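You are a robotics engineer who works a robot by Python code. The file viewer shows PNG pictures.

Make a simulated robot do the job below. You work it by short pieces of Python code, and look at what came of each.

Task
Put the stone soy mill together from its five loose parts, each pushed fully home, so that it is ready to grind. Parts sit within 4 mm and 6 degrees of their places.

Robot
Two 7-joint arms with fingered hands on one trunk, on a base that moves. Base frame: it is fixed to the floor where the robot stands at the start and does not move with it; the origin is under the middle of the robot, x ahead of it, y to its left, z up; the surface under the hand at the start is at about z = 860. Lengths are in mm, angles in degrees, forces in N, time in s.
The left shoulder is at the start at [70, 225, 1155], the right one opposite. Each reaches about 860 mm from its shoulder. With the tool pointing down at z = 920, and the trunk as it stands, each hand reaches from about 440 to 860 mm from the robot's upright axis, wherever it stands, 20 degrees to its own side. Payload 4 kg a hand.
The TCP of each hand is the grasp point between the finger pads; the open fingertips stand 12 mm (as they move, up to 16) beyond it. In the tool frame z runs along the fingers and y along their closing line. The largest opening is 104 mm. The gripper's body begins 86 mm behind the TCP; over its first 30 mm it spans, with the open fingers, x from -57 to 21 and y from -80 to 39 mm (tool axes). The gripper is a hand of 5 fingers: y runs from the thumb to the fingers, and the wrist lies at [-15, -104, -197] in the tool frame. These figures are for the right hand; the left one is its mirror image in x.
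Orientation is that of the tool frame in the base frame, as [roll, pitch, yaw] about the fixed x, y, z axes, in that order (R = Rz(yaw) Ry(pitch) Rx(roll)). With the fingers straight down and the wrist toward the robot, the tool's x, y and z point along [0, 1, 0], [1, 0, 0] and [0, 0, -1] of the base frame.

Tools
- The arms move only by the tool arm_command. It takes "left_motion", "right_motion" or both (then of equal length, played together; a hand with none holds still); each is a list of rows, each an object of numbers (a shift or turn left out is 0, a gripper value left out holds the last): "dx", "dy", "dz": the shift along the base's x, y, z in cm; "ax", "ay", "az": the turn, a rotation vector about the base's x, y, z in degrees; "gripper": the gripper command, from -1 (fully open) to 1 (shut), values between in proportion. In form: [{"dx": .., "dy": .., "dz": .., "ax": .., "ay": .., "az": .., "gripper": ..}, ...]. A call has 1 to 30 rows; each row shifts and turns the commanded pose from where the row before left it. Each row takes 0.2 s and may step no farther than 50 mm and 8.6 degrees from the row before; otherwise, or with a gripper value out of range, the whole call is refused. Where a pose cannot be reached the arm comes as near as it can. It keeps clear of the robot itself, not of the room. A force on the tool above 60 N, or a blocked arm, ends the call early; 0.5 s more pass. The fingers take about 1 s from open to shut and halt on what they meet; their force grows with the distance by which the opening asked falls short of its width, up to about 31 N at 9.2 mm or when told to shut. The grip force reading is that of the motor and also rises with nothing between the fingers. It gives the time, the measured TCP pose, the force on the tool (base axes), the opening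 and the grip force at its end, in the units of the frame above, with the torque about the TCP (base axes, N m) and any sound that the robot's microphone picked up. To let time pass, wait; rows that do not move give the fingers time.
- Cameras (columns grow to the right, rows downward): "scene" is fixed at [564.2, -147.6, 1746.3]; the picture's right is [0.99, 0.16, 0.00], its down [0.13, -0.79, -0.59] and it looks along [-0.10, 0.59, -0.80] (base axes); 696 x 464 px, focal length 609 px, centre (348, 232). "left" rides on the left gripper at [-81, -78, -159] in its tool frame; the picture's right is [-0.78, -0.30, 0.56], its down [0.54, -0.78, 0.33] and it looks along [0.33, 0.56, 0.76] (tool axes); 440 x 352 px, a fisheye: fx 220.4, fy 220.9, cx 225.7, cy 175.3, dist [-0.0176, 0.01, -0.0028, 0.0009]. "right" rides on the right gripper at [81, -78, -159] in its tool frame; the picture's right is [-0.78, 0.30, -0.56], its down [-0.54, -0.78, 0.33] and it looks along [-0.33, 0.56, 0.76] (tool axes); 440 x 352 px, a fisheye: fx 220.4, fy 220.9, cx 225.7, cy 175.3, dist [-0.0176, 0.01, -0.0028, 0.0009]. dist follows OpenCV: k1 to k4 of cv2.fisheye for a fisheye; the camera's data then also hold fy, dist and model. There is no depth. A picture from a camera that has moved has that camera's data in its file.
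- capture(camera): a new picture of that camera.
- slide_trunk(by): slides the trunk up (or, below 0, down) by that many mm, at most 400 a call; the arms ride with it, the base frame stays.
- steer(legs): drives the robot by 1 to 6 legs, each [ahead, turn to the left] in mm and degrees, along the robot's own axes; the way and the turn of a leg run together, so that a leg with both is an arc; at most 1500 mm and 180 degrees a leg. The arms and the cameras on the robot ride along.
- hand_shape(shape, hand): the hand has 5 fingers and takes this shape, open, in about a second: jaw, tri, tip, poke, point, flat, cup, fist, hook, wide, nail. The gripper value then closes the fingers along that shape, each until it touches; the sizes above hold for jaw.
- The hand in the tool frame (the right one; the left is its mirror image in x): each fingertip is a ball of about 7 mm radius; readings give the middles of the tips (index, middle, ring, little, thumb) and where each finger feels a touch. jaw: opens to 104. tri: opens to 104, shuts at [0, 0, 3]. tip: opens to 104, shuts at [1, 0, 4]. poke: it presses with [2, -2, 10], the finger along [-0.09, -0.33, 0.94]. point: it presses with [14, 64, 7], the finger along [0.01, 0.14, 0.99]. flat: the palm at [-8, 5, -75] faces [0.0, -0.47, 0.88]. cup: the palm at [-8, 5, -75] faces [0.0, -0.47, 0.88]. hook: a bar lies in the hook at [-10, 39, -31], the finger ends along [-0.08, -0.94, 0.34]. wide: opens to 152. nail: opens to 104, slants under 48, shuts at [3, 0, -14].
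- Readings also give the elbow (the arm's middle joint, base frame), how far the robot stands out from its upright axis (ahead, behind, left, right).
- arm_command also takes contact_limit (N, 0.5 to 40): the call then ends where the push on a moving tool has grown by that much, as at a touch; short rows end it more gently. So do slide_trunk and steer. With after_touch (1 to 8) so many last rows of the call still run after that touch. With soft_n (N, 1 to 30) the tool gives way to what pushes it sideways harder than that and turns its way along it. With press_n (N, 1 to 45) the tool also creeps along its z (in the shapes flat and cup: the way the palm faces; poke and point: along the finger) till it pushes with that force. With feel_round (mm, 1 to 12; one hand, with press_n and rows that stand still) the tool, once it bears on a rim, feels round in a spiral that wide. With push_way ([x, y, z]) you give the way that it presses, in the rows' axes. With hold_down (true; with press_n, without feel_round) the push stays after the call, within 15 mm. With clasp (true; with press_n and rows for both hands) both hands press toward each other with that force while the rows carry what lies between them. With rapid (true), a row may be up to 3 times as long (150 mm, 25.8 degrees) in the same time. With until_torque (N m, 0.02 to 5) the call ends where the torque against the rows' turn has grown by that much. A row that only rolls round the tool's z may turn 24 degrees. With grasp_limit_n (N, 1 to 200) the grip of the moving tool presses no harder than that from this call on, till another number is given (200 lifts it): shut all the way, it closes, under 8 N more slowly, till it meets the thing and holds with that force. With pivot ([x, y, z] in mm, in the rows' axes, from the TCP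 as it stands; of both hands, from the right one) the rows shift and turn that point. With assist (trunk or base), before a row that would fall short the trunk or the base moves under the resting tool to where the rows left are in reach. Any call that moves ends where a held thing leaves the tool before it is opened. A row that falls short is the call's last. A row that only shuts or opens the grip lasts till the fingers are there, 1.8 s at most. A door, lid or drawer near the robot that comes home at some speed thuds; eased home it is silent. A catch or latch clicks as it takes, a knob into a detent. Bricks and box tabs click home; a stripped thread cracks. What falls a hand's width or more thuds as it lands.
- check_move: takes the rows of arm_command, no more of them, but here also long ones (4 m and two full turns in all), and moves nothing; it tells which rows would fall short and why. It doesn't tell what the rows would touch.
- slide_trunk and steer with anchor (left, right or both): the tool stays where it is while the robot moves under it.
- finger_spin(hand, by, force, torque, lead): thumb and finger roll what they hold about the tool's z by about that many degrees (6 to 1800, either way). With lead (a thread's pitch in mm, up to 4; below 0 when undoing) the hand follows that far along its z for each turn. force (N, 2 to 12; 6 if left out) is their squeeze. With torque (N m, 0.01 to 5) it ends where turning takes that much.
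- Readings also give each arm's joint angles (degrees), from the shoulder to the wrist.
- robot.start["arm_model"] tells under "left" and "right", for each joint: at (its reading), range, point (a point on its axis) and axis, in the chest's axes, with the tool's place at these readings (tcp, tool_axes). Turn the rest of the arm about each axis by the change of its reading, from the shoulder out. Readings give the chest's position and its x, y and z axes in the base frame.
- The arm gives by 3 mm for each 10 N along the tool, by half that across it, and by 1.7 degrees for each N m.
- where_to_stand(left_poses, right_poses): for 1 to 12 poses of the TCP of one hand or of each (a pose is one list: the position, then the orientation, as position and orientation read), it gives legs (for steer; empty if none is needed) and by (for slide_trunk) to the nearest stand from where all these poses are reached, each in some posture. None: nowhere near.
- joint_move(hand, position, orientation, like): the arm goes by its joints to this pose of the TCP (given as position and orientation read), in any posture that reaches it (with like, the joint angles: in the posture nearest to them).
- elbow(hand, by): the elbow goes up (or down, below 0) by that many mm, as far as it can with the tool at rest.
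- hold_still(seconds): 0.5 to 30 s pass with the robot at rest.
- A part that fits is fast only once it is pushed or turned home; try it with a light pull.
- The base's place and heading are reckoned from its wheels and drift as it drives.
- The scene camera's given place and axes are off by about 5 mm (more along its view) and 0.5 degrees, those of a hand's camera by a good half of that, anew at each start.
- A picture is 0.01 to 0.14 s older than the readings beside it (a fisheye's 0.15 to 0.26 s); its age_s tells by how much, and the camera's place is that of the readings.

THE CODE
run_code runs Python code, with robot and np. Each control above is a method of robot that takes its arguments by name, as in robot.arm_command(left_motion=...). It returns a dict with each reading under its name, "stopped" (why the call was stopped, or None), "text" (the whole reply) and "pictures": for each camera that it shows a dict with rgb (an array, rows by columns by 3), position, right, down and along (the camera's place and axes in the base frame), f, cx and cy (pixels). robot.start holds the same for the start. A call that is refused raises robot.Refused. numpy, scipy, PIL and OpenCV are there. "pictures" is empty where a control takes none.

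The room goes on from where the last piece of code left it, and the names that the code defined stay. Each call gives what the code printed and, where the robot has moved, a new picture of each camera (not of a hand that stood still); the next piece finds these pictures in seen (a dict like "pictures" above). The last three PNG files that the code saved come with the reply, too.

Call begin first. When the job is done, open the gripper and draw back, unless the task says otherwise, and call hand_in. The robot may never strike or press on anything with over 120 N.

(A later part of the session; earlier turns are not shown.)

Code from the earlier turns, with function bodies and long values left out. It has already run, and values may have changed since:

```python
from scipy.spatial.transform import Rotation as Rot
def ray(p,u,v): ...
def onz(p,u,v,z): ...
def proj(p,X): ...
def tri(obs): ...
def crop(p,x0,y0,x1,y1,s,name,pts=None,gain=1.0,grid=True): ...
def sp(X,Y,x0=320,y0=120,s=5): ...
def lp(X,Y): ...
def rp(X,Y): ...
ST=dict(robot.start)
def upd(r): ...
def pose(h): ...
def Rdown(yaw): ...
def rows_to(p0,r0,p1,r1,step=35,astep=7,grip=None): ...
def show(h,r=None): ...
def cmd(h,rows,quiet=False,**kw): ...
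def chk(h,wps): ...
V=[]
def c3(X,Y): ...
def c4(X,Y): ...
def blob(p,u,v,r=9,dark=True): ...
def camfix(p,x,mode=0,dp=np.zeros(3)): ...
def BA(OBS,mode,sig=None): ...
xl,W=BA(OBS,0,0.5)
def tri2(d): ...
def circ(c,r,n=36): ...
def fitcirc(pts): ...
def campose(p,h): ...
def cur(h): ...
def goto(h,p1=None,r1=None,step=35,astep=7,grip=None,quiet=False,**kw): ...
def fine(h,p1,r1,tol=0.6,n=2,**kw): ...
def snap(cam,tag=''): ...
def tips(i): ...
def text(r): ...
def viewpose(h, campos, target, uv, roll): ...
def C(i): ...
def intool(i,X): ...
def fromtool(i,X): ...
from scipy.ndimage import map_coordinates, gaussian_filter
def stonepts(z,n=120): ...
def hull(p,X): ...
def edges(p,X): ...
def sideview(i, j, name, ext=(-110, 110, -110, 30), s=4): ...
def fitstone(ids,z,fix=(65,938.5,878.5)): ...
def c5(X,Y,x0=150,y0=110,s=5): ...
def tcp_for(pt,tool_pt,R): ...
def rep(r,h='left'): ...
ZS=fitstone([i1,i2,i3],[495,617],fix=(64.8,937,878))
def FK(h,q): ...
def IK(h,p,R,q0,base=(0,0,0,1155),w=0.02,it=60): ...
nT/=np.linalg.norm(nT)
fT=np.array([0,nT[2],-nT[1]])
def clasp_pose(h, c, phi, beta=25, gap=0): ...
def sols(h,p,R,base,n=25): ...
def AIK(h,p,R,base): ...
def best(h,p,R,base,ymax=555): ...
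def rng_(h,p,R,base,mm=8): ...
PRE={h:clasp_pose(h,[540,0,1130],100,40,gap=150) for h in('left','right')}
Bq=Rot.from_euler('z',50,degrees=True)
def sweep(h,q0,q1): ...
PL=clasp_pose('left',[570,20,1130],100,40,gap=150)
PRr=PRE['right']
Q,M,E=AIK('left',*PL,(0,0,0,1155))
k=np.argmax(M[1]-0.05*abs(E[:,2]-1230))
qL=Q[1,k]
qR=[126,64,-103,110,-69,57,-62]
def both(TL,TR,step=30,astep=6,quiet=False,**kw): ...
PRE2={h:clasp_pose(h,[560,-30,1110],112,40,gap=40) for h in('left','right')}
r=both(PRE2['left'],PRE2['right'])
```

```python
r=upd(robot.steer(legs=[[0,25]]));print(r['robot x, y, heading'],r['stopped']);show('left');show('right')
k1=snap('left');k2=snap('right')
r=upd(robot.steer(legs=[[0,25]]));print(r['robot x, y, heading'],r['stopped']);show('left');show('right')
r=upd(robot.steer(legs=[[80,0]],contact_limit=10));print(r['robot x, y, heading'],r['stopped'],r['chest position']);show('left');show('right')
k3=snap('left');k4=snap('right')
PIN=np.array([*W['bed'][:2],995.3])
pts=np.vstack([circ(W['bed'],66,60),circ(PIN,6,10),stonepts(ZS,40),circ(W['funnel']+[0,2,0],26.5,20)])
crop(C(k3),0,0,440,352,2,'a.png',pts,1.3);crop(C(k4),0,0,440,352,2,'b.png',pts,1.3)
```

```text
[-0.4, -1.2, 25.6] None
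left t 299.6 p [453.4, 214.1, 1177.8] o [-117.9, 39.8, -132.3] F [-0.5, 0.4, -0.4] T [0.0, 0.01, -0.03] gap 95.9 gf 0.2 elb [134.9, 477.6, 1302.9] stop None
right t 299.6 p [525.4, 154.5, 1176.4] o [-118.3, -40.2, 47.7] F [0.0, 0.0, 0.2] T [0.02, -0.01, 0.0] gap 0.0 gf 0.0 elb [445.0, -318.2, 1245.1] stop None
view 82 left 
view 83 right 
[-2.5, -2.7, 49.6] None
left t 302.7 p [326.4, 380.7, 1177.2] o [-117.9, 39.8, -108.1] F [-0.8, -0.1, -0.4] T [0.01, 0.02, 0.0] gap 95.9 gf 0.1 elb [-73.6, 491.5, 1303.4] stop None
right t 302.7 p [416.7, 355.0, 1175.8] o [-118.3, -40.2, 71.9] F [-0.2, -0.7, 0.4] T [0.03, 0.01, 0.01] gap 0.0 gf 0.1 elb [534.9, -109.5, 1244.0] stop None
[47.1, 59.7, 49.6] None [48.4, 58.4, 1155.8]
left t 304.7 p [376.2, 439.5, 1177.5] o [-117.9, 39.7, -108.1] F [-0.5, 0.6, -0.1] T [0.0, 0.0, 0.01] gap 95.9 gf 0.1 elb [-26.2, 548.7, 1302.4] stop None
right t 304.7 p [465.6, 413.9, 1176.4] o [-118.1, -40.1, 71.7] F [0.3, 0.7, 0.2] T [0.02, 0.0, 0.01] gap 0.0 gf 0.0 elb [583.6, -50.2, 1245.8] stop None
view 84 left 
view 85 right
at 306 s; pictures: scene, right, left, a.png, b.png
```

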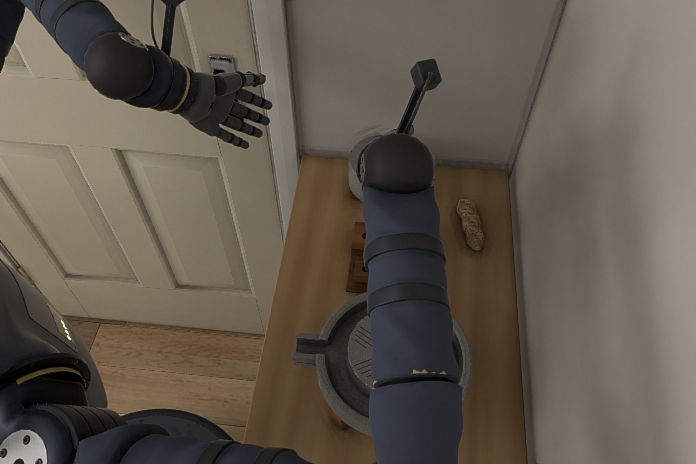

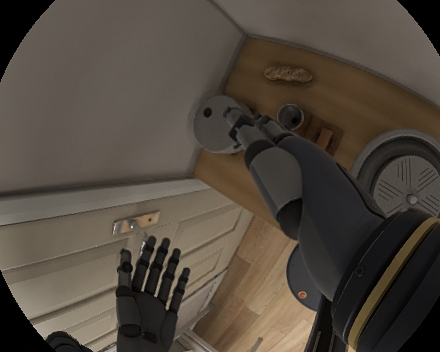

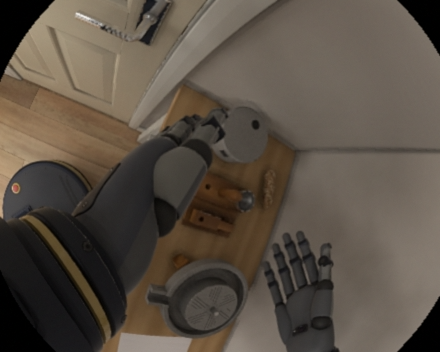

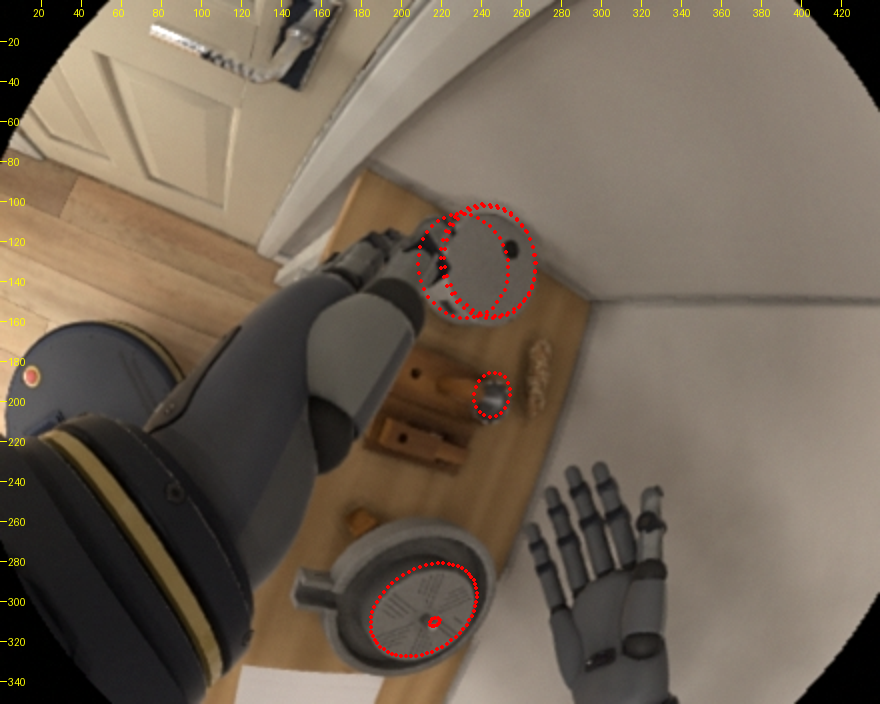

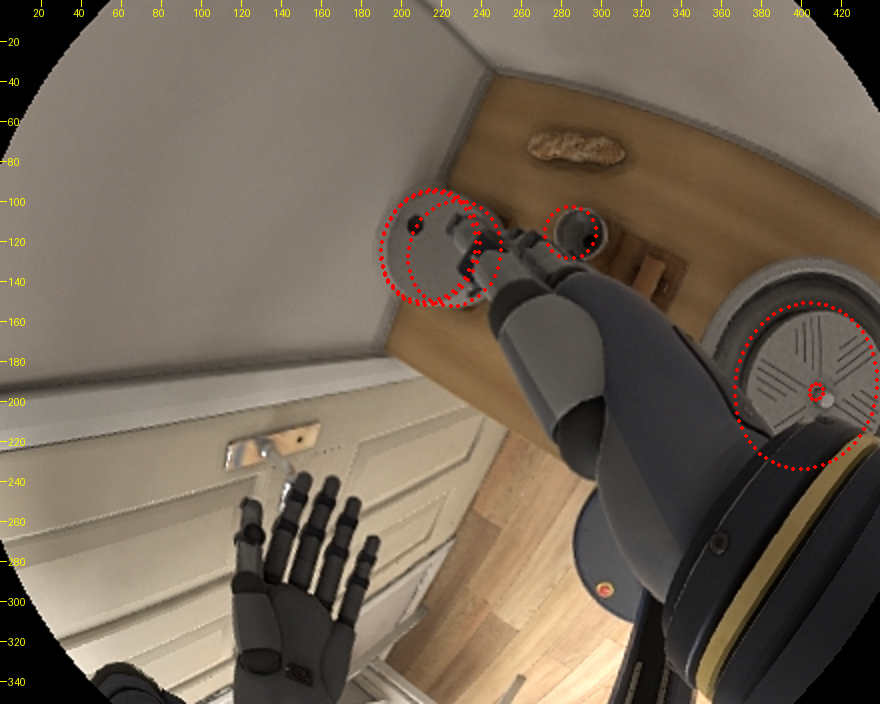

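```python
def bothc(c,phi,gap,beta=40,**kw): return both(clasp_pose('left',c,phi,beta,gap),clasp_pose('right',c,phi,beta,gap),**kw)
r=bothc([490,530,1070],170,40,step=20)
k5=snap('left');k6=snap('right')
r=bothc([495,580,1000],178,40,step=20,contact_limit=8)
k7=snap('left');k8=snap('right')
crop(C(k7),120,40,400,300,4,'a.png',None,1.4);crop(C(k8),100,40,380,300,4,'b.png',None,1.4)
```

```text
left t 308.1 p [435.2, 500.0, 1137.9] o [-118.1, 39.7, -100.2] F [-0.6, 0.5, -0.5] T [-0.01, 0.03, 0.02] gap 95.9 gf 0.1 elb [18.0, 547.3, 1274.7] stop None
right t 308.1 p [529.5, 483.3, 1134.0] o [-118.0, -40.0, 79.9] F [-0.4, -0.1, 0.9] T [0.01, 0.06, 0.02] gap 0.0 gf 0.0 elb [584.5, 33.3, 1212.7] stop None
[113.0, 23.7, -95.0, 108.1, -113.9, 79.3, 19.4] [102.6, 40.9, -90.7, 75.8, -57.8, 60.4, -98.4] [48.8, 56.0, 1156.0]
view 86 left 
view 87 right 
left t 313.1 p [447.4, 542.9, 1064.8] o [-117.8, 40.2, -92.1] F [0.0, -0.2, 0.4] T [-0.01, -0.03, 0.01] gap 95.9 gf 0.1 elb [41.1, 552.5, 1238.4] stop None
right t 313.1 p [539.2, 534.1, 1065.7] o [-118.1, -40.1, 88.3] F [0.6, -0.1, 0.1] T [0.02, 0.01, 0.03] gap 0.0 gf 0.0 elb [563.2, 108.0, 1172.9] stop None
[106.3, 21.2, -101.7, 103.6, -123.4, 78.0, 27.6] [93.5, 27.9, -88.7, 53.7, -52.6, 64.8, -119.1] [48.7, 57.5, 1155.6]
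view 88 left 
view 89 right
at 314 s; pictures: scene, right, left, a.png, b.png
```

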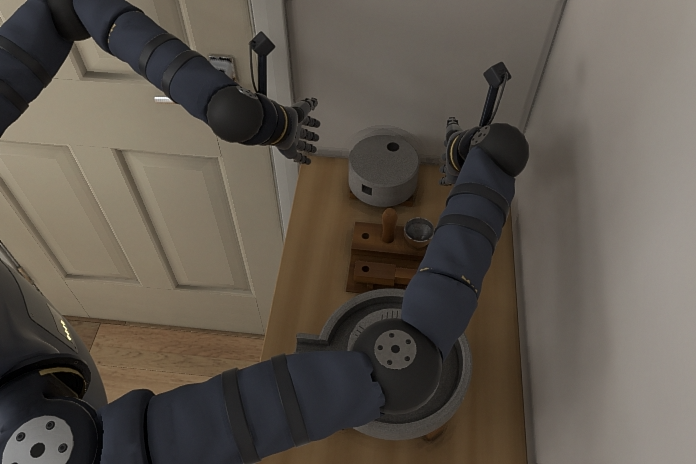

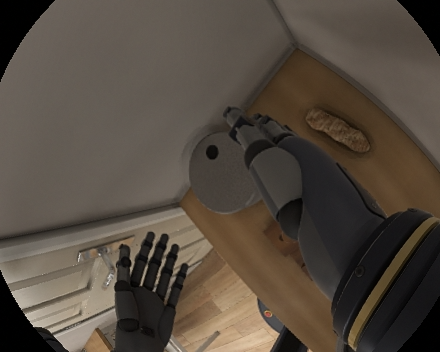

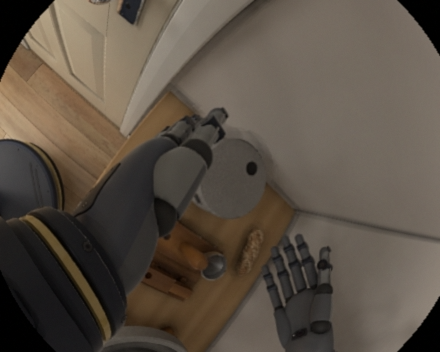

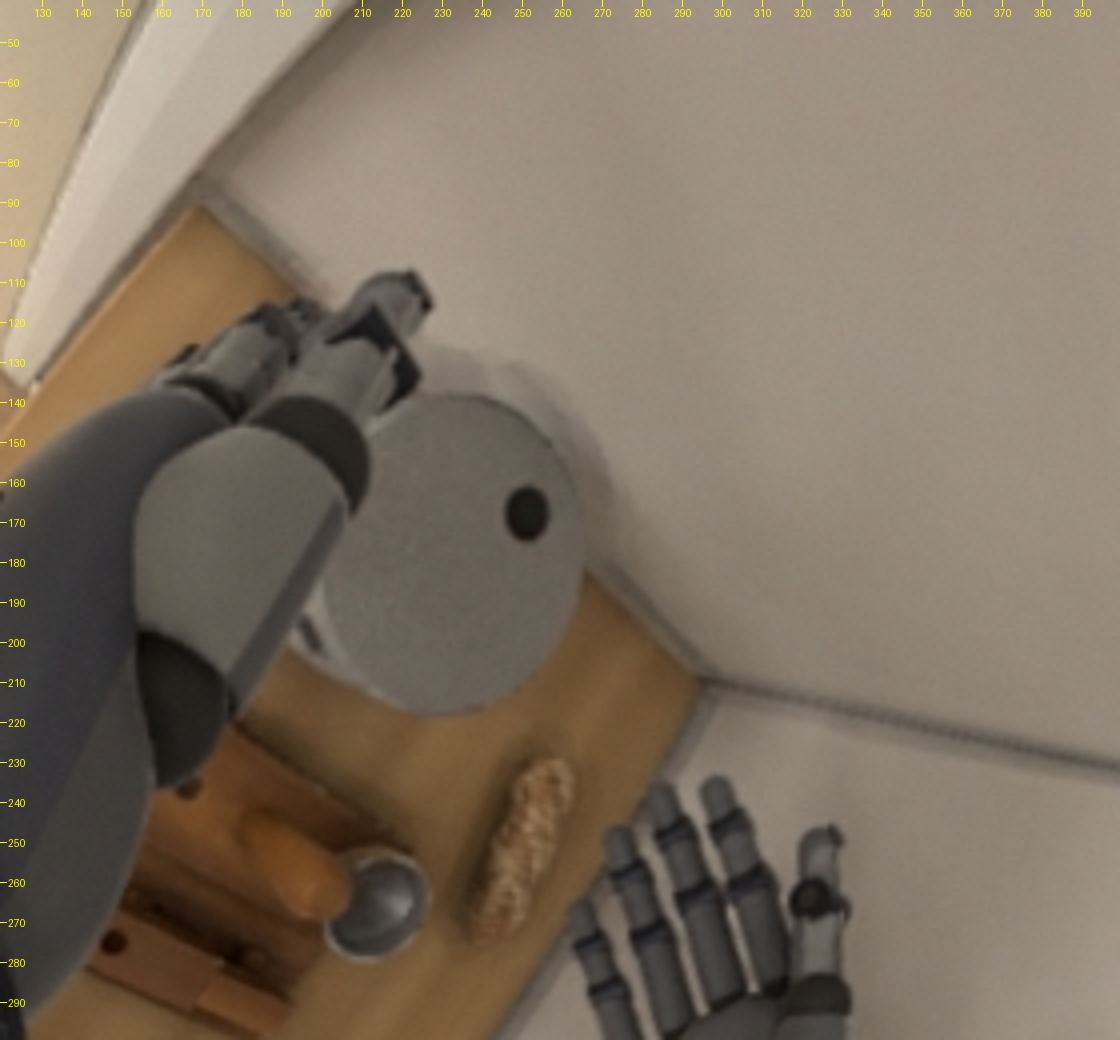

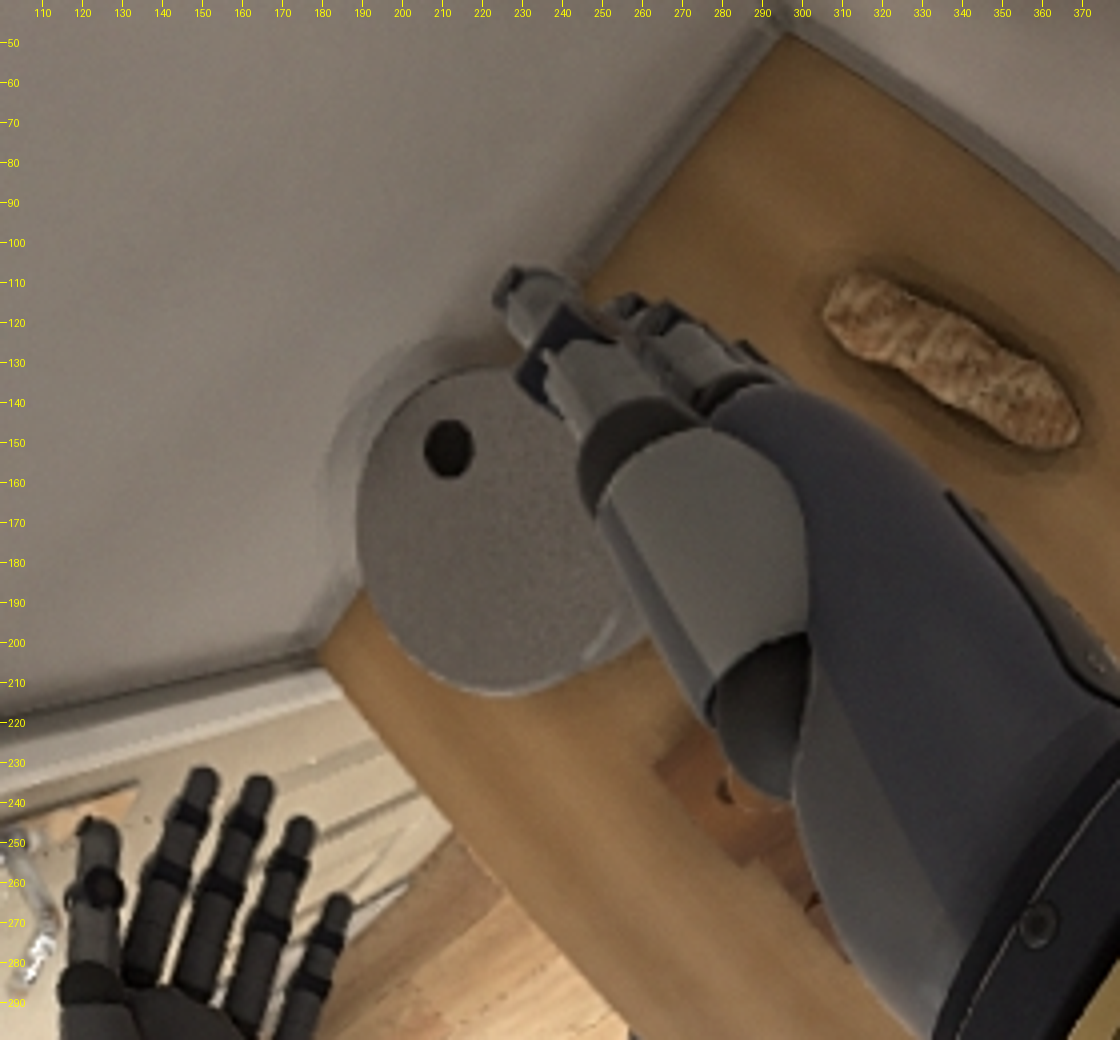

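```python
def cl(X,Y): return (120+X/4-.5,40+Y/4-.5)
def cr(X,Y): return (100+X/4-.5,40+Y/4-.5)
ptsL=[(470,394),(530,422),(570,480),(586,545),(565,630),(510,692),(440,714),(410,408)]
ptsR=[(490,367),(420,390),(372,450),(356,520),(375,610),(430,672),(500,695),(560,680)]
print('L',fitcirc([onz(C(k7),*cl(*a),935) for a in ptsL]))
print('R',fitcirc([onz(C(k8),*cr(*a),935) for a in ptsR]))
print('R0',fitcirc([onz(V[k8],*cr(*a),935) for a in ptsR]))
fl=blob(V[k7],*cl(527,513),11);fr=blob(V[k8],*cr(448,449),11)
print(onz(C(k7),*fl,937.5),onz(C(k8),*fr,937.5),onz(V[k8],*fr,937.5),tri([(C(k7),*fl),(V[k8],*fr)]))
fo={}
for k in (k3,k5,k7,k4,k6,k8):
    uv=proj(C(k),onz(C(k7),*fl,937.5))[0];g=V[k]['rgb'].astype(float).mean(2);g=gaussian_filter(g,2)
    u0,v0=int(uv[0]),int(uv[1]);w=g[v0-8:v0+9,u0-8:u0+9];a,b=np.unravel_index(np.argmin(w),w.shape)
    fo[k]=blob(V[k],u0-8+b,v0-8+a,9);print(k,V[k]['cam'],np.array(fo[k]),onz(C(k),*fo[k],937.5),onz(V[k],*fo[k],937.5))
print('wall',[onz(C(k7),*cl(*a),860) for a in [(205,207),(590,572),(695,680)]])
```

```text
L (array([501.9, 612.9,  62.8]), array([ 1.1,  0.2, -0.9,  0.6, -0.2, -0.4,  0.5, -1. ]))
R (array([500.1, 611.4,  64.4]), array([-0.2,  0.2,  0. , -0.1,  0.2, -0.3,  0.1,  0.1]))
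R0 (array([502.6, 616.8,  64.8]), array([-0.3,  0.2,  0.1, -0.1,  0.2, -0.4,  0.1,  0.2]))
[513.5 644.4 937.5] [512.6 644.6 937.5] [515.3 650.1 937.5] (array([515.1, 647.9, 936.1]), [2.6, 2.6])
84 left [255.1 124.3] [512.4 643.9 937.5] [514.3 646.9 937.5]
86 left [241.3 143.7] [512.5 643.1 937.5] [513.7 646.  937.5]
88 left [251.3 168. ] [513.5 644.4 937.5] [514.2 647.1 937.5]
85 right [207.3 112.1] [511.4 643.2 937.5] [516.4 648.2 937.5]
87 right [212.7 140.2] [510.7 644.5 937.5] [514.5 649.8 937.5]
89 right [211.7 151.8] [512.5 644.6 937.5] [515.2 650.1 937.5]
wall [array([338.5, 670.4, 860. ]), array([613.4, 683.6, 860. ]), array([729.2, 687.9, 860. ])]
at 314 s; pictures: none, as the robot has not moved
```

```python
SC=np.array([501,612,910.]);PHI=179
r=bothc(SC+[0,0,70],PHI,16,step=12,contact_limit=6)
r=bothc(SC+[0,0,25],PHI,14,step=10,contact_limit=5)
r=bothc(SC,PHI,10,step=8,contact_limit=5)
k7=snap('left');k8=snap('right');s=snap('scene')
for k in(k7,k8): print(tips(k),np.hypot(*(tips(k)[:,:2]-SC[:2]).T)-65)
crop(C(k7),120,40,400,300,3,'a.png',None,1.4);crop(C(k8),100,40,380,300,3,'b.png',None,1.4);crop(V[s],300,100,480,250,5,'c.png',None,1.5)
```

```text
left t 316.5 p [475.7, 570.7, 1045.5] o [-117.9, 40.1, -90.7] F [0.5, -0.1, -0.4] T [-0.02, 0.02, 0.02] gap 95.9 gf 0.0 elb [55.0, 547.6, 1223.4] stop None
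right t 316.5 p [523.0, 570.9, 1044.7] o [-118.1, -40.3, 88.8] F [0.5, 0.0, 0.5] T [0.03, 0.0, -0.03] gap 0.0 gf 0.1 elb [546.1, 142.4, 1164.4] stop None
[103.2, 18.0, -102.7, 94.1, -124.9, 74.4, 24.5] [91.3, 20.6, -88.2, 45.5, -53.0, 64.2, -121.4] [48.7, 57.5, 1155.6]
left t 318.8 p [479.9, 576.1, 1002.8] o [-117.9, 40.1, -90.7] F [0.0, 0.0, 0.6] T [-0.01, 0.0, 0.0] gap 95.9 gf 0.1 elb [69.5, 547.5, 1202.7] stop None
right t 318.8 p [521.4, 569.6, 999.9] o [-118.1, -39.8, 89.1] F [0.4, -0.2, -0.4] T [0.0, 0.0, 0.01] gap 0.0 gf 0.0 elb [541.1, 144.9, 1142.5] stop None
[99.1, 17.0, -105.7, 92.5, -129.5, 71.5, 27.5] [87.1, 20.4, -88.2, 45.5, -53.7, 61.5, -124.0] [49.3, 57.7, 1156.6]
left t 320.3 p [484.1, 572.9, 975.5] o [-118.5, 39.7, -91.4] F [-0.3, 0.0, 0.2] T [0.01, 0.03, 0.0] gap 95.9 gf 0.0 elb [71.6, 547.3, 1189.2] stop None
right t 320.3 p [515.9, 570.6, 974.1] o [-118.1, -39.8, 89.1] F [-0.5, 0.8, 0.3] T [0.03, 0.0, 0.0] gap 0.0 gf 0.0 elb [541.3, 144.2, 1128.0] stop None
[96.5, 15.9, -106.8, 91.2, -131.5, 70.1, 28.4] [84.6, 20.4, -88.2, 46.3, -54.3, 59.3, -124.9] [49.6, 57.5, 1156.6]
view 90 left 
view 91 right 
view 92 scene 
[[419.3 629.2 927.2]
 [417.3 617.9 904.4]
 [416.6 596.6 898.4]
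 [416.5 562.4 902.1]
 [417.4 622.2 981.8]] [18.5 18.9 20.8 33.  19.2]
[[585.3 624.9 927.2]
 [585.4 614.  903.8]
 [584.7 591.2 896.8]
 [584.4 558.9 901.7]
 [585.9 617.4 980.1]] [20.3 19.4 21.3 33.9 20.1]
at 322 s; pictures: scene, right, left, a.png, b.png, c.png
```

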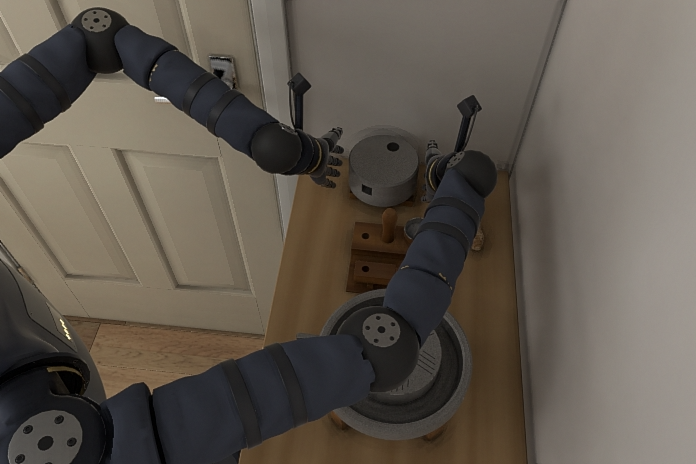

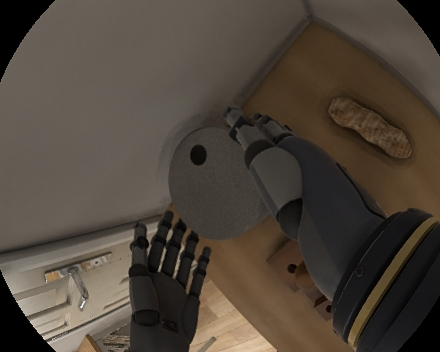

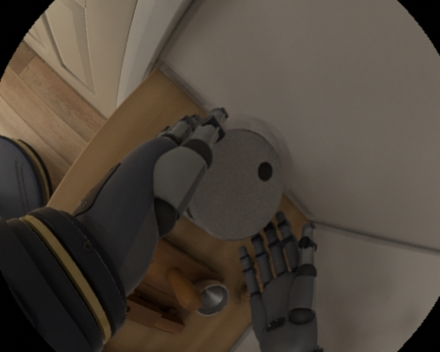

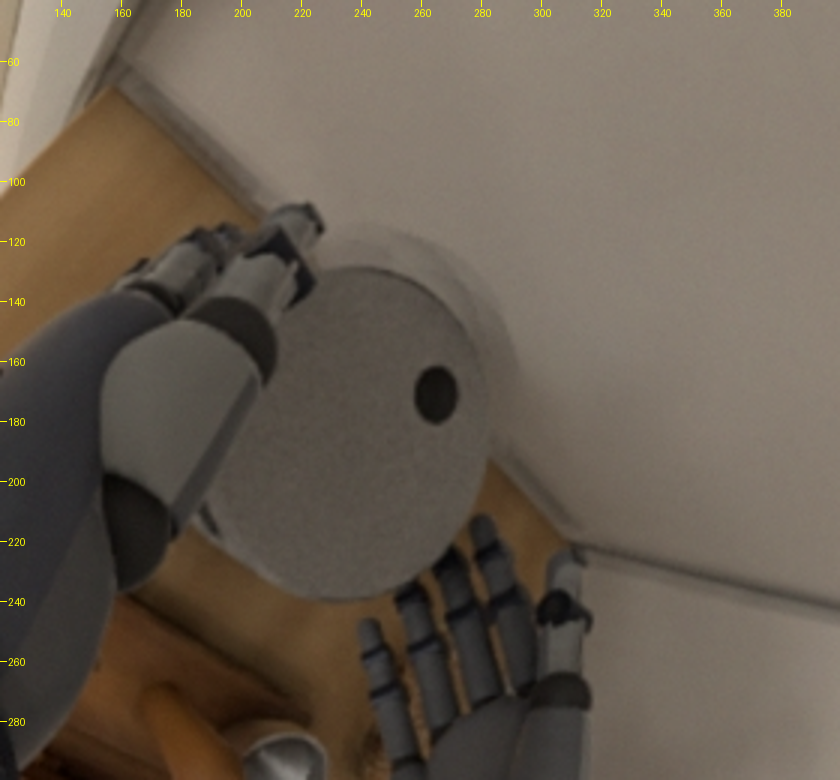

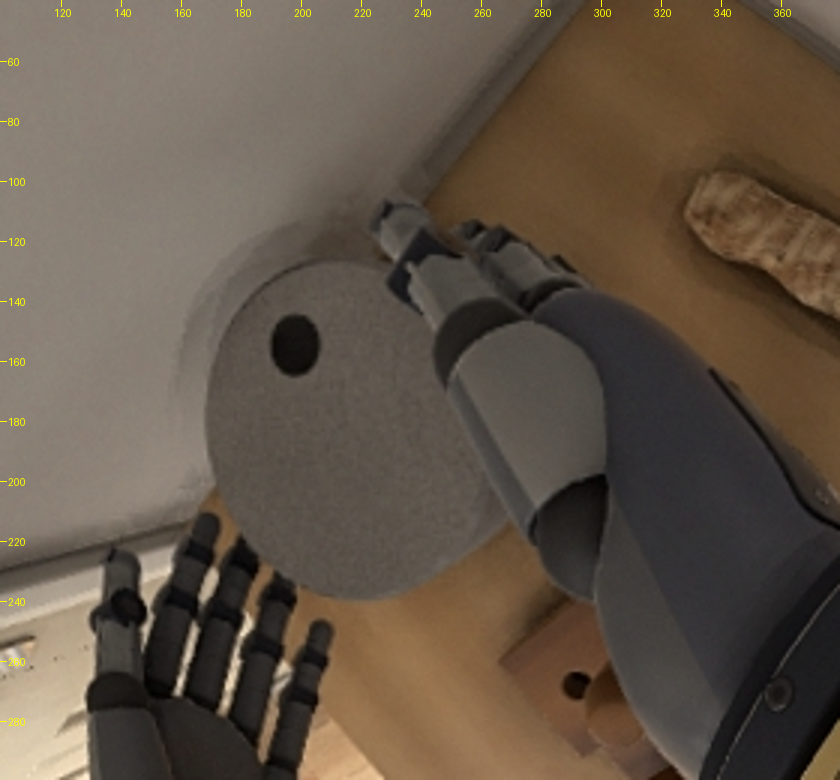

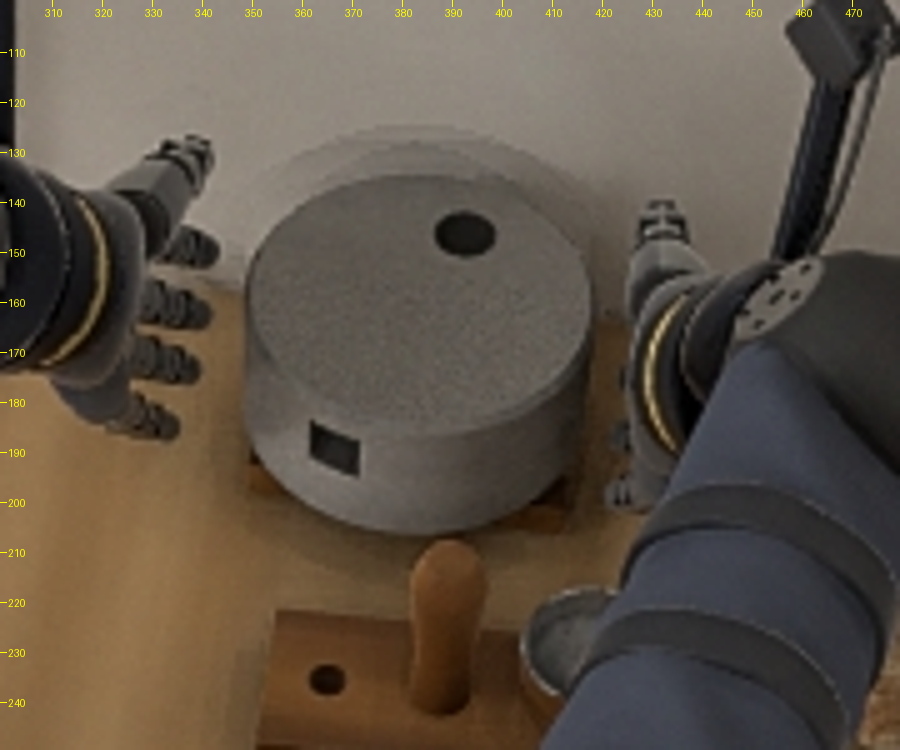

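```python
def rep2(r):
    for h in('left','right'):
        print(' ',h,r[h+'_position'],r[h+'_orientation'],'F',r.get(h+'_mean force',r[h+'_contact_force']),'T',r[h+'_ft_torque'],'touch',r.get(h+'_touch'))
    print('  stop',r['stopped'],'t',r['time_s'],r.get('sound',''))
r=upd(robot.arm_command(left_motion=[dict(dx=0.2)]*4,right_motion=[dict(dx=-0.22)]*4,contact_limit=3));rep2(r)
r=upd(robot.arm_command(left_motion=[dict()]*8,right_motion=[dict()]*8,press_n=10,clasp=True));rep2(r)
print(r['text'])
```

```text
left [492.2, 573.7, 975.6] [-118.5, 39.7, -91.3] F [-0.6, 0.0, -0.1] T [0.01, 0.01, 0.02] touch None
  right [507.5, 571.1, 975.9] [-118.1, -39.8, 89.1] F [0.3, 0.0, -0.6] T [0.0, 0.01, -0.01] touch None
  stop None t 323.1 
  left [485.5, 573.9, 974.9] [-118.6, 39.8, -91.4] F [-0.3, -0.02, 0.08] T [-0.04, 0.03, 0.04] touch [[-10.3, 91.9, -18.4], None, None, None, None]
  right [489.0, 574.4, 974.9] [-118.6, -39.7, 89.0] F [4.27, 0.18, 0.41] T [0.03, -0.34, -0.21] touch [[9.8, 91.2, -19.9], [-11.4, 102.6, -13.8], [-31.4, 95.1, -17.3], None, None]
  stop None t 325.2 
time_s: 325.2
left_position: [485.5, 573.9, 974.9]
left_orientation: [-118.6, 39.8, -91.4]
left_contact_force: [-0.6, -0.7, -0.6]
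left_mean force: [-0.3, -0.02, 0.08]
left_ft_torque: [-0.04, 0.03, 0.04]
left_finger_gap: 95.9
left_finger_force: 0.1
left_shape: flat
left_fingertips: [[-12.3, 95.3, -24.8], [11.5, 107.8, -20.6], [31.4, 98.0, -24.8], [55.3, 75.9, -35.9], [-41.6, 55.9, -47.5]]
left_touch: [[-10.3, 91.9, -18.4], -, -, -, -]
left_joint angles: [96.2, 15.8, -106.6, 90.6, -131.5, 70.1, 28.0]
left_elbow: [76.1, 545.1, 1185.4]
right_position: [489.0, 574.4, 974.9]
right_orientation: [-118.6, -39.7, 89.0]
right_contact_force: [4.3, 0.0, 0.6]
right_mean force: [4.27, 0.18, 0.41]
right_ft_torque: [0.03, -0.34, -0.21]
right_finger_gap: 0.0
right_finger_force: 0.0
right_shape: flat
right_fingertips: [[12.2, 94.9, -23.8], [-11.5, 106.4, -18.8], [-32.7, 97.2, -23.1], [-54.7, 76.1, -36.2], [40.5, 56.3, -47.5]]
right_touch: [[9.8, 91.2, -19.9], [-11.4, 102.6, -13.8], [-31.4, 95.1, -17.3], -, -]
right_joint angles: [85.1, 21.7, -89.8, 53.8, -56.7, 54.9, -119.0]
right_elbow: [543.1, 139.4, 1130.2]
left joints allow a turn about the tool's z of: [70.0, -260.0]
right joints allow a turn about the tool's z of: [30.0, -40.0]
trunk travel left (down, up): [-651.0, 289.0]
robot x, y, heading: [46.9, 59.5, 49.6]
stands out: [775.0, 270.0, 365.0, 395.0]
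chest position: [49.6, 57.5, 1157.8]
chest axes: [[0.6457, 0.7636, -0.0005], [-0.7636, 0.6457, 0.0006], [0.0008, 0.0, 1.0]]
at 325 s; pictures: scene, right
```

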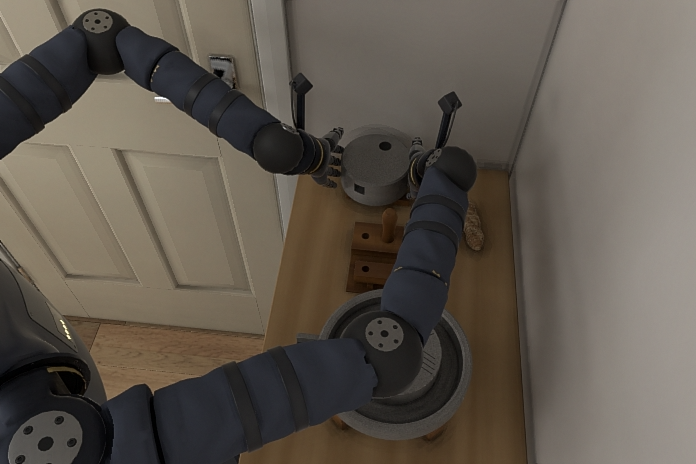

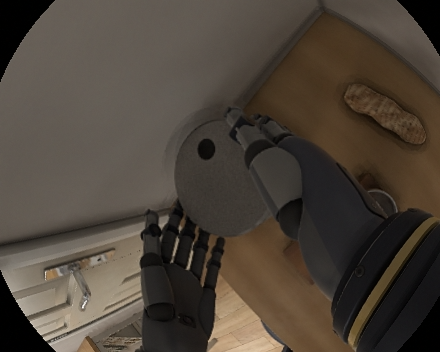

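```python
def two(L,Rr,n=1,still=2,**kw):
    return upd(robot.arm_command(left_motion=[dict(L) for _ in range(n)]+[dict()]*still,right_motion=[dict(Rr) for _ in range(n)]+[dict()]*still,**kw))
for k in range(4):
    r=two(dict(dx=0.35),dict(dx=-0.2 if k>0 else 0.0));rep2(r)
print(r['left_fingertips'],r['right_fingertips'])
```

```text
left [486.9, 574.1, 973.9] [-119.1, 39.8, -91.7] F [-3.16, 0.5, 0.0] T [0.05, 0.23, 0.1] touch [[-11.6, 93.1, -21.1], [10.9, 103.1, -17.4], [32.1, 97.3, -18.5], None, None]
  right [488.5, 574.7, 974.4] [-118.5, -39.9, 89.0] F [4.17, 0.29, -0.03] T [0.04, -0.22, -0.15] touch [[10.0, 91.3, -19.7], [-11.7, 103.1, -14.5], None, None, None]
  stop None t 326.3 
  left [490.0, 575.2, 972.9] [-119.4, 39.7, -91.4] F [-6.23, 0.81, -0.34] T [0.01, 0.4, 0.22] touch [[-10.7, 92.2, -21.1], [10.8, 104.3, -17.3], [31.7, 96.6, -20.0], None, None]
  right [488.3, 573.5, 975.7] [-118.9, -39.7, 89.1] F [5.33, -0.17, 0.75] T [-0.05, -0.39, -0.24] touch [[9.7, 93.6, -21.5], [-10.9, 103.7, -15.2], None, None, None]
  stop None t 327.4 
  left [489.8, 574.8, 972.6] [-120.4, 39.7, -91.9] F [-9.52, 0.97, -0.14] T [0.02, 0.66, 0.26] touch [[-11.5, 93.9, -22.3], [10.9, 104.7, -16.8], [32.0, 97.7, -20.2], None, None]
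  right [487.9, 573.7, 975.4] [-119.1, -39.8, 89.0] F [7.32, 0.05, -0.03] T [0.02, -0.48, -0.29] touch [[10.7, 92.4, -22.1], [-11.1, 103.4, -16.5], [-32.5, 95.6, -19.3], None, None]
  stop None t 328.5 
  left [490.8, 576.3, 971.8] [-121.4, 39.6, -91.9] F [-15.16, 0.53, 0.34] T [-0.02, 1.04, 0.54] touch [[-10.4, 93.1, -20.6], [10.9, 103.7, -16.8], [31.9, 96.0, -19.1], None, None]
  right [486.0, 574.1, 974.5] [-119.6, -39.8, 89.2] F [9.71, -0.25, -0.71] T [0.03, -0.57, -0.43] touch [[10.3, 91.9, -21.7], [-11.6, 104.9, -14.9], [-32.1, 96.4, -19.3], None, None]
  stop None t 329.6 
[[-11.6, 95.8, -25.8], [10.5, 107.2, -19.7], [32.6, 97.4, -24.1], [55.3, 75.9, -35.9], [-41.6, 55.9, -47.5]] [[11.7, 97.7, -25.3], [-10.7, 107.3, -19.9], [-33.0, 97.6, -23.6], [-54.7, 76.1, -36.2], [40.5, 56.3, -47.5]]
at 330 s; pictures: scene, right, left
```

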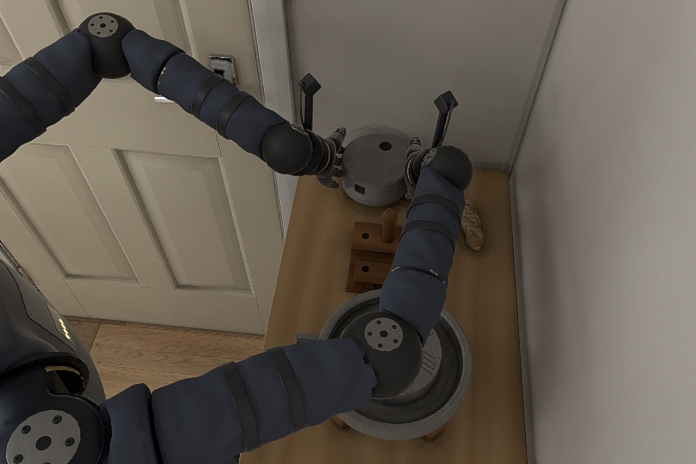

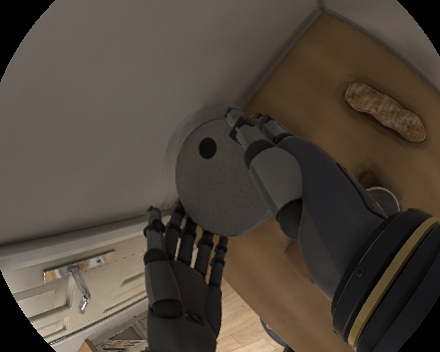

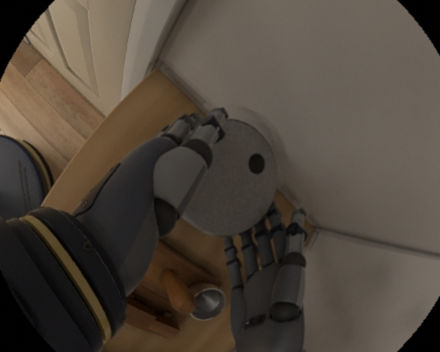

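```python
def CT(h):
    s=1 if h=='left' else -1
    return np.array([s*11,0,0])+76*fT-59*nT
def tilt_row(h,deg,push):
    p,R=pose(h);ax=R.apply([1,0,0]);rv=ax*deg   # + about tool x turns the fingers toward the palm side
    d=Rot.from_rotvec(rv,degrees=True).apply(-R.apply(CT(h)))+R.apply(CT(h))+np.array(push)
    return dict(dx=d[0]/10,dy=d[1]/10,dz=d[2]/10,ax=rv[0],ay=rv[1],az=rv[2])
fl=lambda d:{k:float(v) for k,v in d.items()}
print(tilt_row('left',2,[0,0,0]),tilt_row('right',2,[0,0,0]))
for k in range(6):
    r=two(fl(tilt_row('left',1.5 if k<5 else 0,[2.2,0,0])),fl(tilt_row('right',1.3 if k<5 else 0,[-2.7,0,0])));rep2(r)
    if r['stopped'] or (r['right_mean force'][0]-r['left_mean force'][0])/2>31:break
print(r['left_fingertips'],r['right_fingertips'])
```

```text
{'dx': np.float64(-0.2612538517832192), 'dy': np.float64(-0.12934163236761692), 'dz': np.float64(0.1667316789021463), 'ax': np.float64(-0.05109300802990646), 'ay': np.float64(-1.540179253756492), 'az': np.float64(-1.2748479794973795)} {'dx': np.float64(0.2616055501135648), 'dy': np.float64(-0.13694744141192458), 'dz': np.float64(0.15996943497157048), 'ax': np.float64(0.02145382621601377), 'ay': np.float64(1.5364172687918523), 'az': np.float64(1.280219398969911)}
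  left [491.1, 575.5, 973.1] [-120.1, 39.8, -91.6] F [-15.86, 1.44, -0.03] T [0.06, 1.08, 0.68] touch [[-11.4, 93.8, -22.3], [10.4, 104.7, -17.9], [31.7, 96.9, -21.0], None, None]
  right [488.2, 574.0, 975.0] [-118.7, -39.8, 89.2] F [11.23, 0.25, -1.4] T [-0.08, -0.69, -0.53] touch [[10.8, 93.3, -20.8], [-11.4, 104.1, -16.7], [-32.4, 96.0, -19.6], None, None]
  stop None t 330.7 
  left [488.8, 575.9, 973.4] [-119.1, 39.8, -91.5] F [-19.97, 0.97, 0.27] T [-0.01, 1.31, 0.86] touch [[-11.2, 93.2, -21.3], [11.0, 104.1, -17.2], [32.3, 96.9, -19.9], None, None]
  right [487.5, 572.3, 975.1] [-117.9, -39.9, 88.9] F [15.13, 0.06, -1.91] T [-0.11, -0.78, -0.68] touch [[10.1, 93.1, -22.7], [-10.6, 104.7, -16.5], [-31.2, 96.3, -21.2], None, None]
  stop None t 331.8 
  left [490.0, 575.2, 975.2] [-117.8, 39.8, -91.7] F [-20.6, 0.85, 0.32] T [0.03, 1.4, 0.93] touch [[-11.7, 93.3, -21.7], [11.0, 105.2, -15.8], [32.0, 96.3, -18.7], None, None]
  right [490.3, 571.4, 976.5] [-117.0, -39.7, 88.7] F [17.84, -0.11, -1.39] T [-0.05, -1.07, -0.81] touch [[11.5, 93.8, -23.4], [-11.3, 106.8, -18.2], [-32.4, 97.5, -20.2], None, None]
  stop None t 332.9 
  left [489.8, 574.3, 975.5] [-117.3, 39.5, -91.7] F [-23.4, 0.85, 0.96] T [0.01, 1.68, 1.01] touch [[-11.3, 93.4, -20.7], [11.3, 105.8, -18.3], [31.8, 96.7, -20.2], None, None]
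  right [492.7, 570.4, 976.0] [-116.4, -39.7, 88.9] F [21.52, 1.55, -2.93] T [-0.02, -1.31, -0.88] touch [[10.9, 93.9, -21.6], [-11.0, 104.3, -17.6], [-31.7, 96.1, -18.7], None, None]
  stop None t 334.0 
  left [487.6, 573.1, 977.2] [-116.2, 39.8, -92.0] F [-24.77, 0.5, 0.53] T [0.02, 1.8, 1.1] touch [[-10.8, 93.2, -20.5], [11.1, 104.6, -17.5], [32.3, 96.8, -21.7], None, None]
  right [493.4, 569.8, 976.4] [-115.9, -39.9, 89.0] F [24.34, 0.67, -2.47] T [-0.14, -1.53, -1.14] touch [[11.0, 94.1, -20.7], [-10.8, 105.3, -16.9], [-31.4, 95.2, -19.6], None, None]
  stop None t 335.1 
  left [488.3, 575.0, 976.1] [-116.7, 39.7, -91.9] F [-27.49, 0.08, 0.64] T [-0.02, 2.0, 1.27] touch [[-11.0, 92.9, -20.9], [11.2, 104.8, -16.9], [31.5, 97.6, -19.6], None, None]
  right [492.9, 570.2, 976.4] [-115.8, -39.8, 88.7] F [26.56, 1.42, -2.99] T [-0.06, -1.61, -1.16] touch [[10.9, 93.5, -21.2], [-10.9, 105.1, -17.2], [-31.9, 96.0, -19.1], None, None]
  stop None t 336.2 
[[-11.6, 95.8, -25.4], [11.0, 106.4, -20.0], [32.7, 97.7, -24.2], [55.3, 75.9, -35.9], [-41.6, 55.9, -47.5]] [[12.0, 95.8, -25.0], [-10.8, 106.7, -21.4], [-32.7, 97.7, -23.8], [-54.7, 76.1, -36.2], [40.5, 56.3, -47.5]]
at 336 s; pictures: scene, right, left
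```

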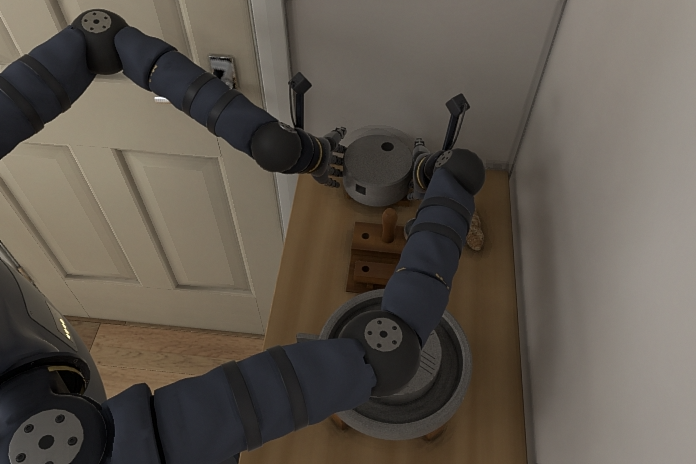

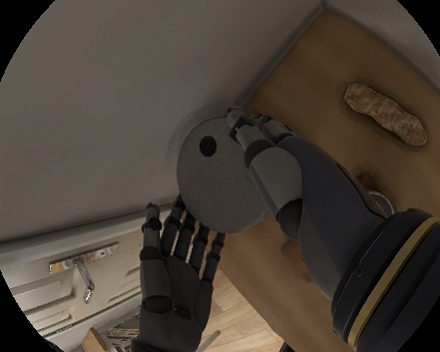

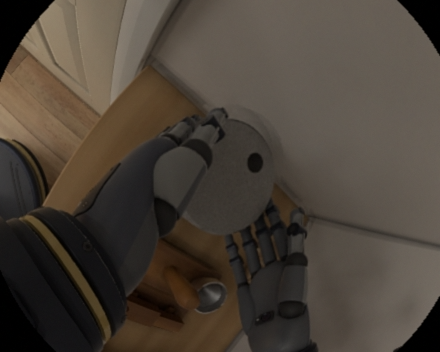

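```python
r=two(dict(dx=0.22),dict(dx=-0.22),n=2);rep2(r)
for k in range(5):
    r=two(dict(dz=0.3,dy=-0.05),dict(dz=0.3,dy=-0.05));rep2(r)
    if r['stopped']:break
a=snap('left');b=snap('right')
r=upd(robot.hold_still(seconds=10));rep2(r)
a2=snap('left');b2=snap('right')
print(blob(V[a],255,162,14),blob(V[a2],255,162,14),blob(V[b],208,146,14),blob(V[b2],208,146,14))
s=snap('scene');crop(V[s],300,100,480,250,5,'c.png',None,1.5)
```

```text
left [489.9, 574.4, 975.9] [-117.5, 39.7, -92.2] F [-31.46, -0.03, 1.23] T [0.02, 2.28, 1.45] touch [[-10.9, 93.9, -21.7], [11.0, 105.4, -17.5], [31.1, 98.5, -21.1], None, None]
  right [491.2, 569.1, 976.8] [-116.5, -39.9, 88.6] F [30.24, 1.91, -2.04] T [-0.08, -1.9, -1.31] touch [[11.2, 94.8, -21.8], [-11.6, 106.2, -17.5], [-31.9, 96.8, -19.5], None, None]
  stop None t 337.5 
  left [489.7, 575.5, 975.7] [-117.6, 39.7, -92.1] F [-32.25, 1.07, -1.33] T [0.02, 2.19, 1.38] touch [[-11.2, 93.0, -19.7], [12.1, 103.9, -17.0], [31.7, 96.9, -20.9], None, None]
  right [492.0, 569.4, 978.5] [-116.5, -39.6, 88.3] F [32.13, 0.47, -5.64] T [-0.28, -1.81, -1.39] touch [[9.2, 94.8, -21.9], [-12.0, 106.1, -17.7], [-32.8, 96.3, -18.6], None, None]
  stop None t 338.6 
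  left [491.0, 575.7, 977.0] [-117.4, 39.3, -92.2] F [-33.24, 2.35, -6.04] T [-0.11, 1.95, 1.26] touch [[-10.4, 92.9, -19.9], [11.6, 103.4, -16.5], [32.5, 97.4, -21.0], None, None]
  right [494.1, 567.9, 979.2] [-116.2, -39.1, 88.0] F [32.0, -1.49, -7.55] T [-0.44, -1.67, -1.57] touch [[10.4, 93.3, -20.7], [-10.7, 105.1, -16.4], [-32.0, 95.5, -19.4], None, None]
  stop None t 339.7 
  left [490.6, 574.9, 978.2] [-116.9, 38.9, -91.8] F [-32.65, 1.88, -9.16] T [-0.29, 1.76, 1.3] touch [[-10.3, 93.6, -21.1], [11.7, 105.1, -18.1], [33.0, 97.0, -20.7], None, None]
  right [494.0, 568.6, 982.1] [-115.9, -39.0, 87.8] F [31.49, -1.2, -7.17] T [-0.41, -1.64, -1.49] touch [[10.6, 93.6, -21.1], [-10.7, 106.4, -17.9], [-30.7, 96.6, -20.4], None, None]
  stop None t 340.8 
  left [491.0, 574.2, 981.6] [-116.9, 38.8, -91.9] F [-32.35, 0.6, -10.5] T [-0.33, 1.7, 1.31] touch [[-11.4, 93.0, -20.5], [12.3, 105.4, -16.8], [31.6, 97.3, -19.5], None, None]
  right [493.1, 567.6, 985.7] [-116.1, -39.0, 88.0] F [31.75, -0.53, -7.36] T [-0.4, -1.76, -1.49] touch [[10.5, 93.0, -21.0], [-10.6, 106.1, -16.3], [-32.5, 96.3, -20.4], None, None]
  stop None t 341.9 
  left [489.9, 572.3, 982.4] [-116.8, 38.7, -91.7] F [-32.65, 0.53, -11.43] T [-0.39, 1.67, 1.3] touch [[-11.1, 94.2, -20.5], [11.6, 105.5, -16.7], [31.4, 95.6, -20.6], None, None]
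  right [493.9, 568.0, 988.5] [-116.2, -39.2, 87.9] F [32.54, -0.92, -6.91] T [-0.28, -1.76, -1.47] touch [[11.3, 93.4, -20.3], [-10.8, 106.5, -17.2], [-32.4, 96.9, -20.2], None, None]
  stop None t 343.0 
view 93 left 
view 94 right 
  left [489.9, 573.0, 982.9] [-117.0, 38.9, -91.9] F [-31.87, 0.82, -9.66] T [-0.37, 1.83, 1.31] touch [[-11.1, 93.0, -21.0], [11.6, 104.0, -16.4], [32.1, 95.6, -19.9], None, None]
  right [494.9, 567.2, 987.6] [-116.3, -39.0, 88.2] F [32.16, -1.31, -7.73] T [-0.41, -1.82, -1.44] touch [[10.3, 93.1, -20.7], [-11.0, 105.7, -17.9], [-31.9, 96.1, -20.4], None, None]
  stop None t 354.0 
view 95 left 
view 96 right 
(np.float64(254.11936414952154), np.float64(164.39615532268843)) (np.float64(253.30304692260816), np.float64(165.55124923826935)) (np.float64(209.66197821570233), np.float64(148.4069004596109)) (np.float64(209.72744906356886), np.float64(148.0451744183281))
view 97 scene
at 356 s; pictures: scene, right, left, c.png
```

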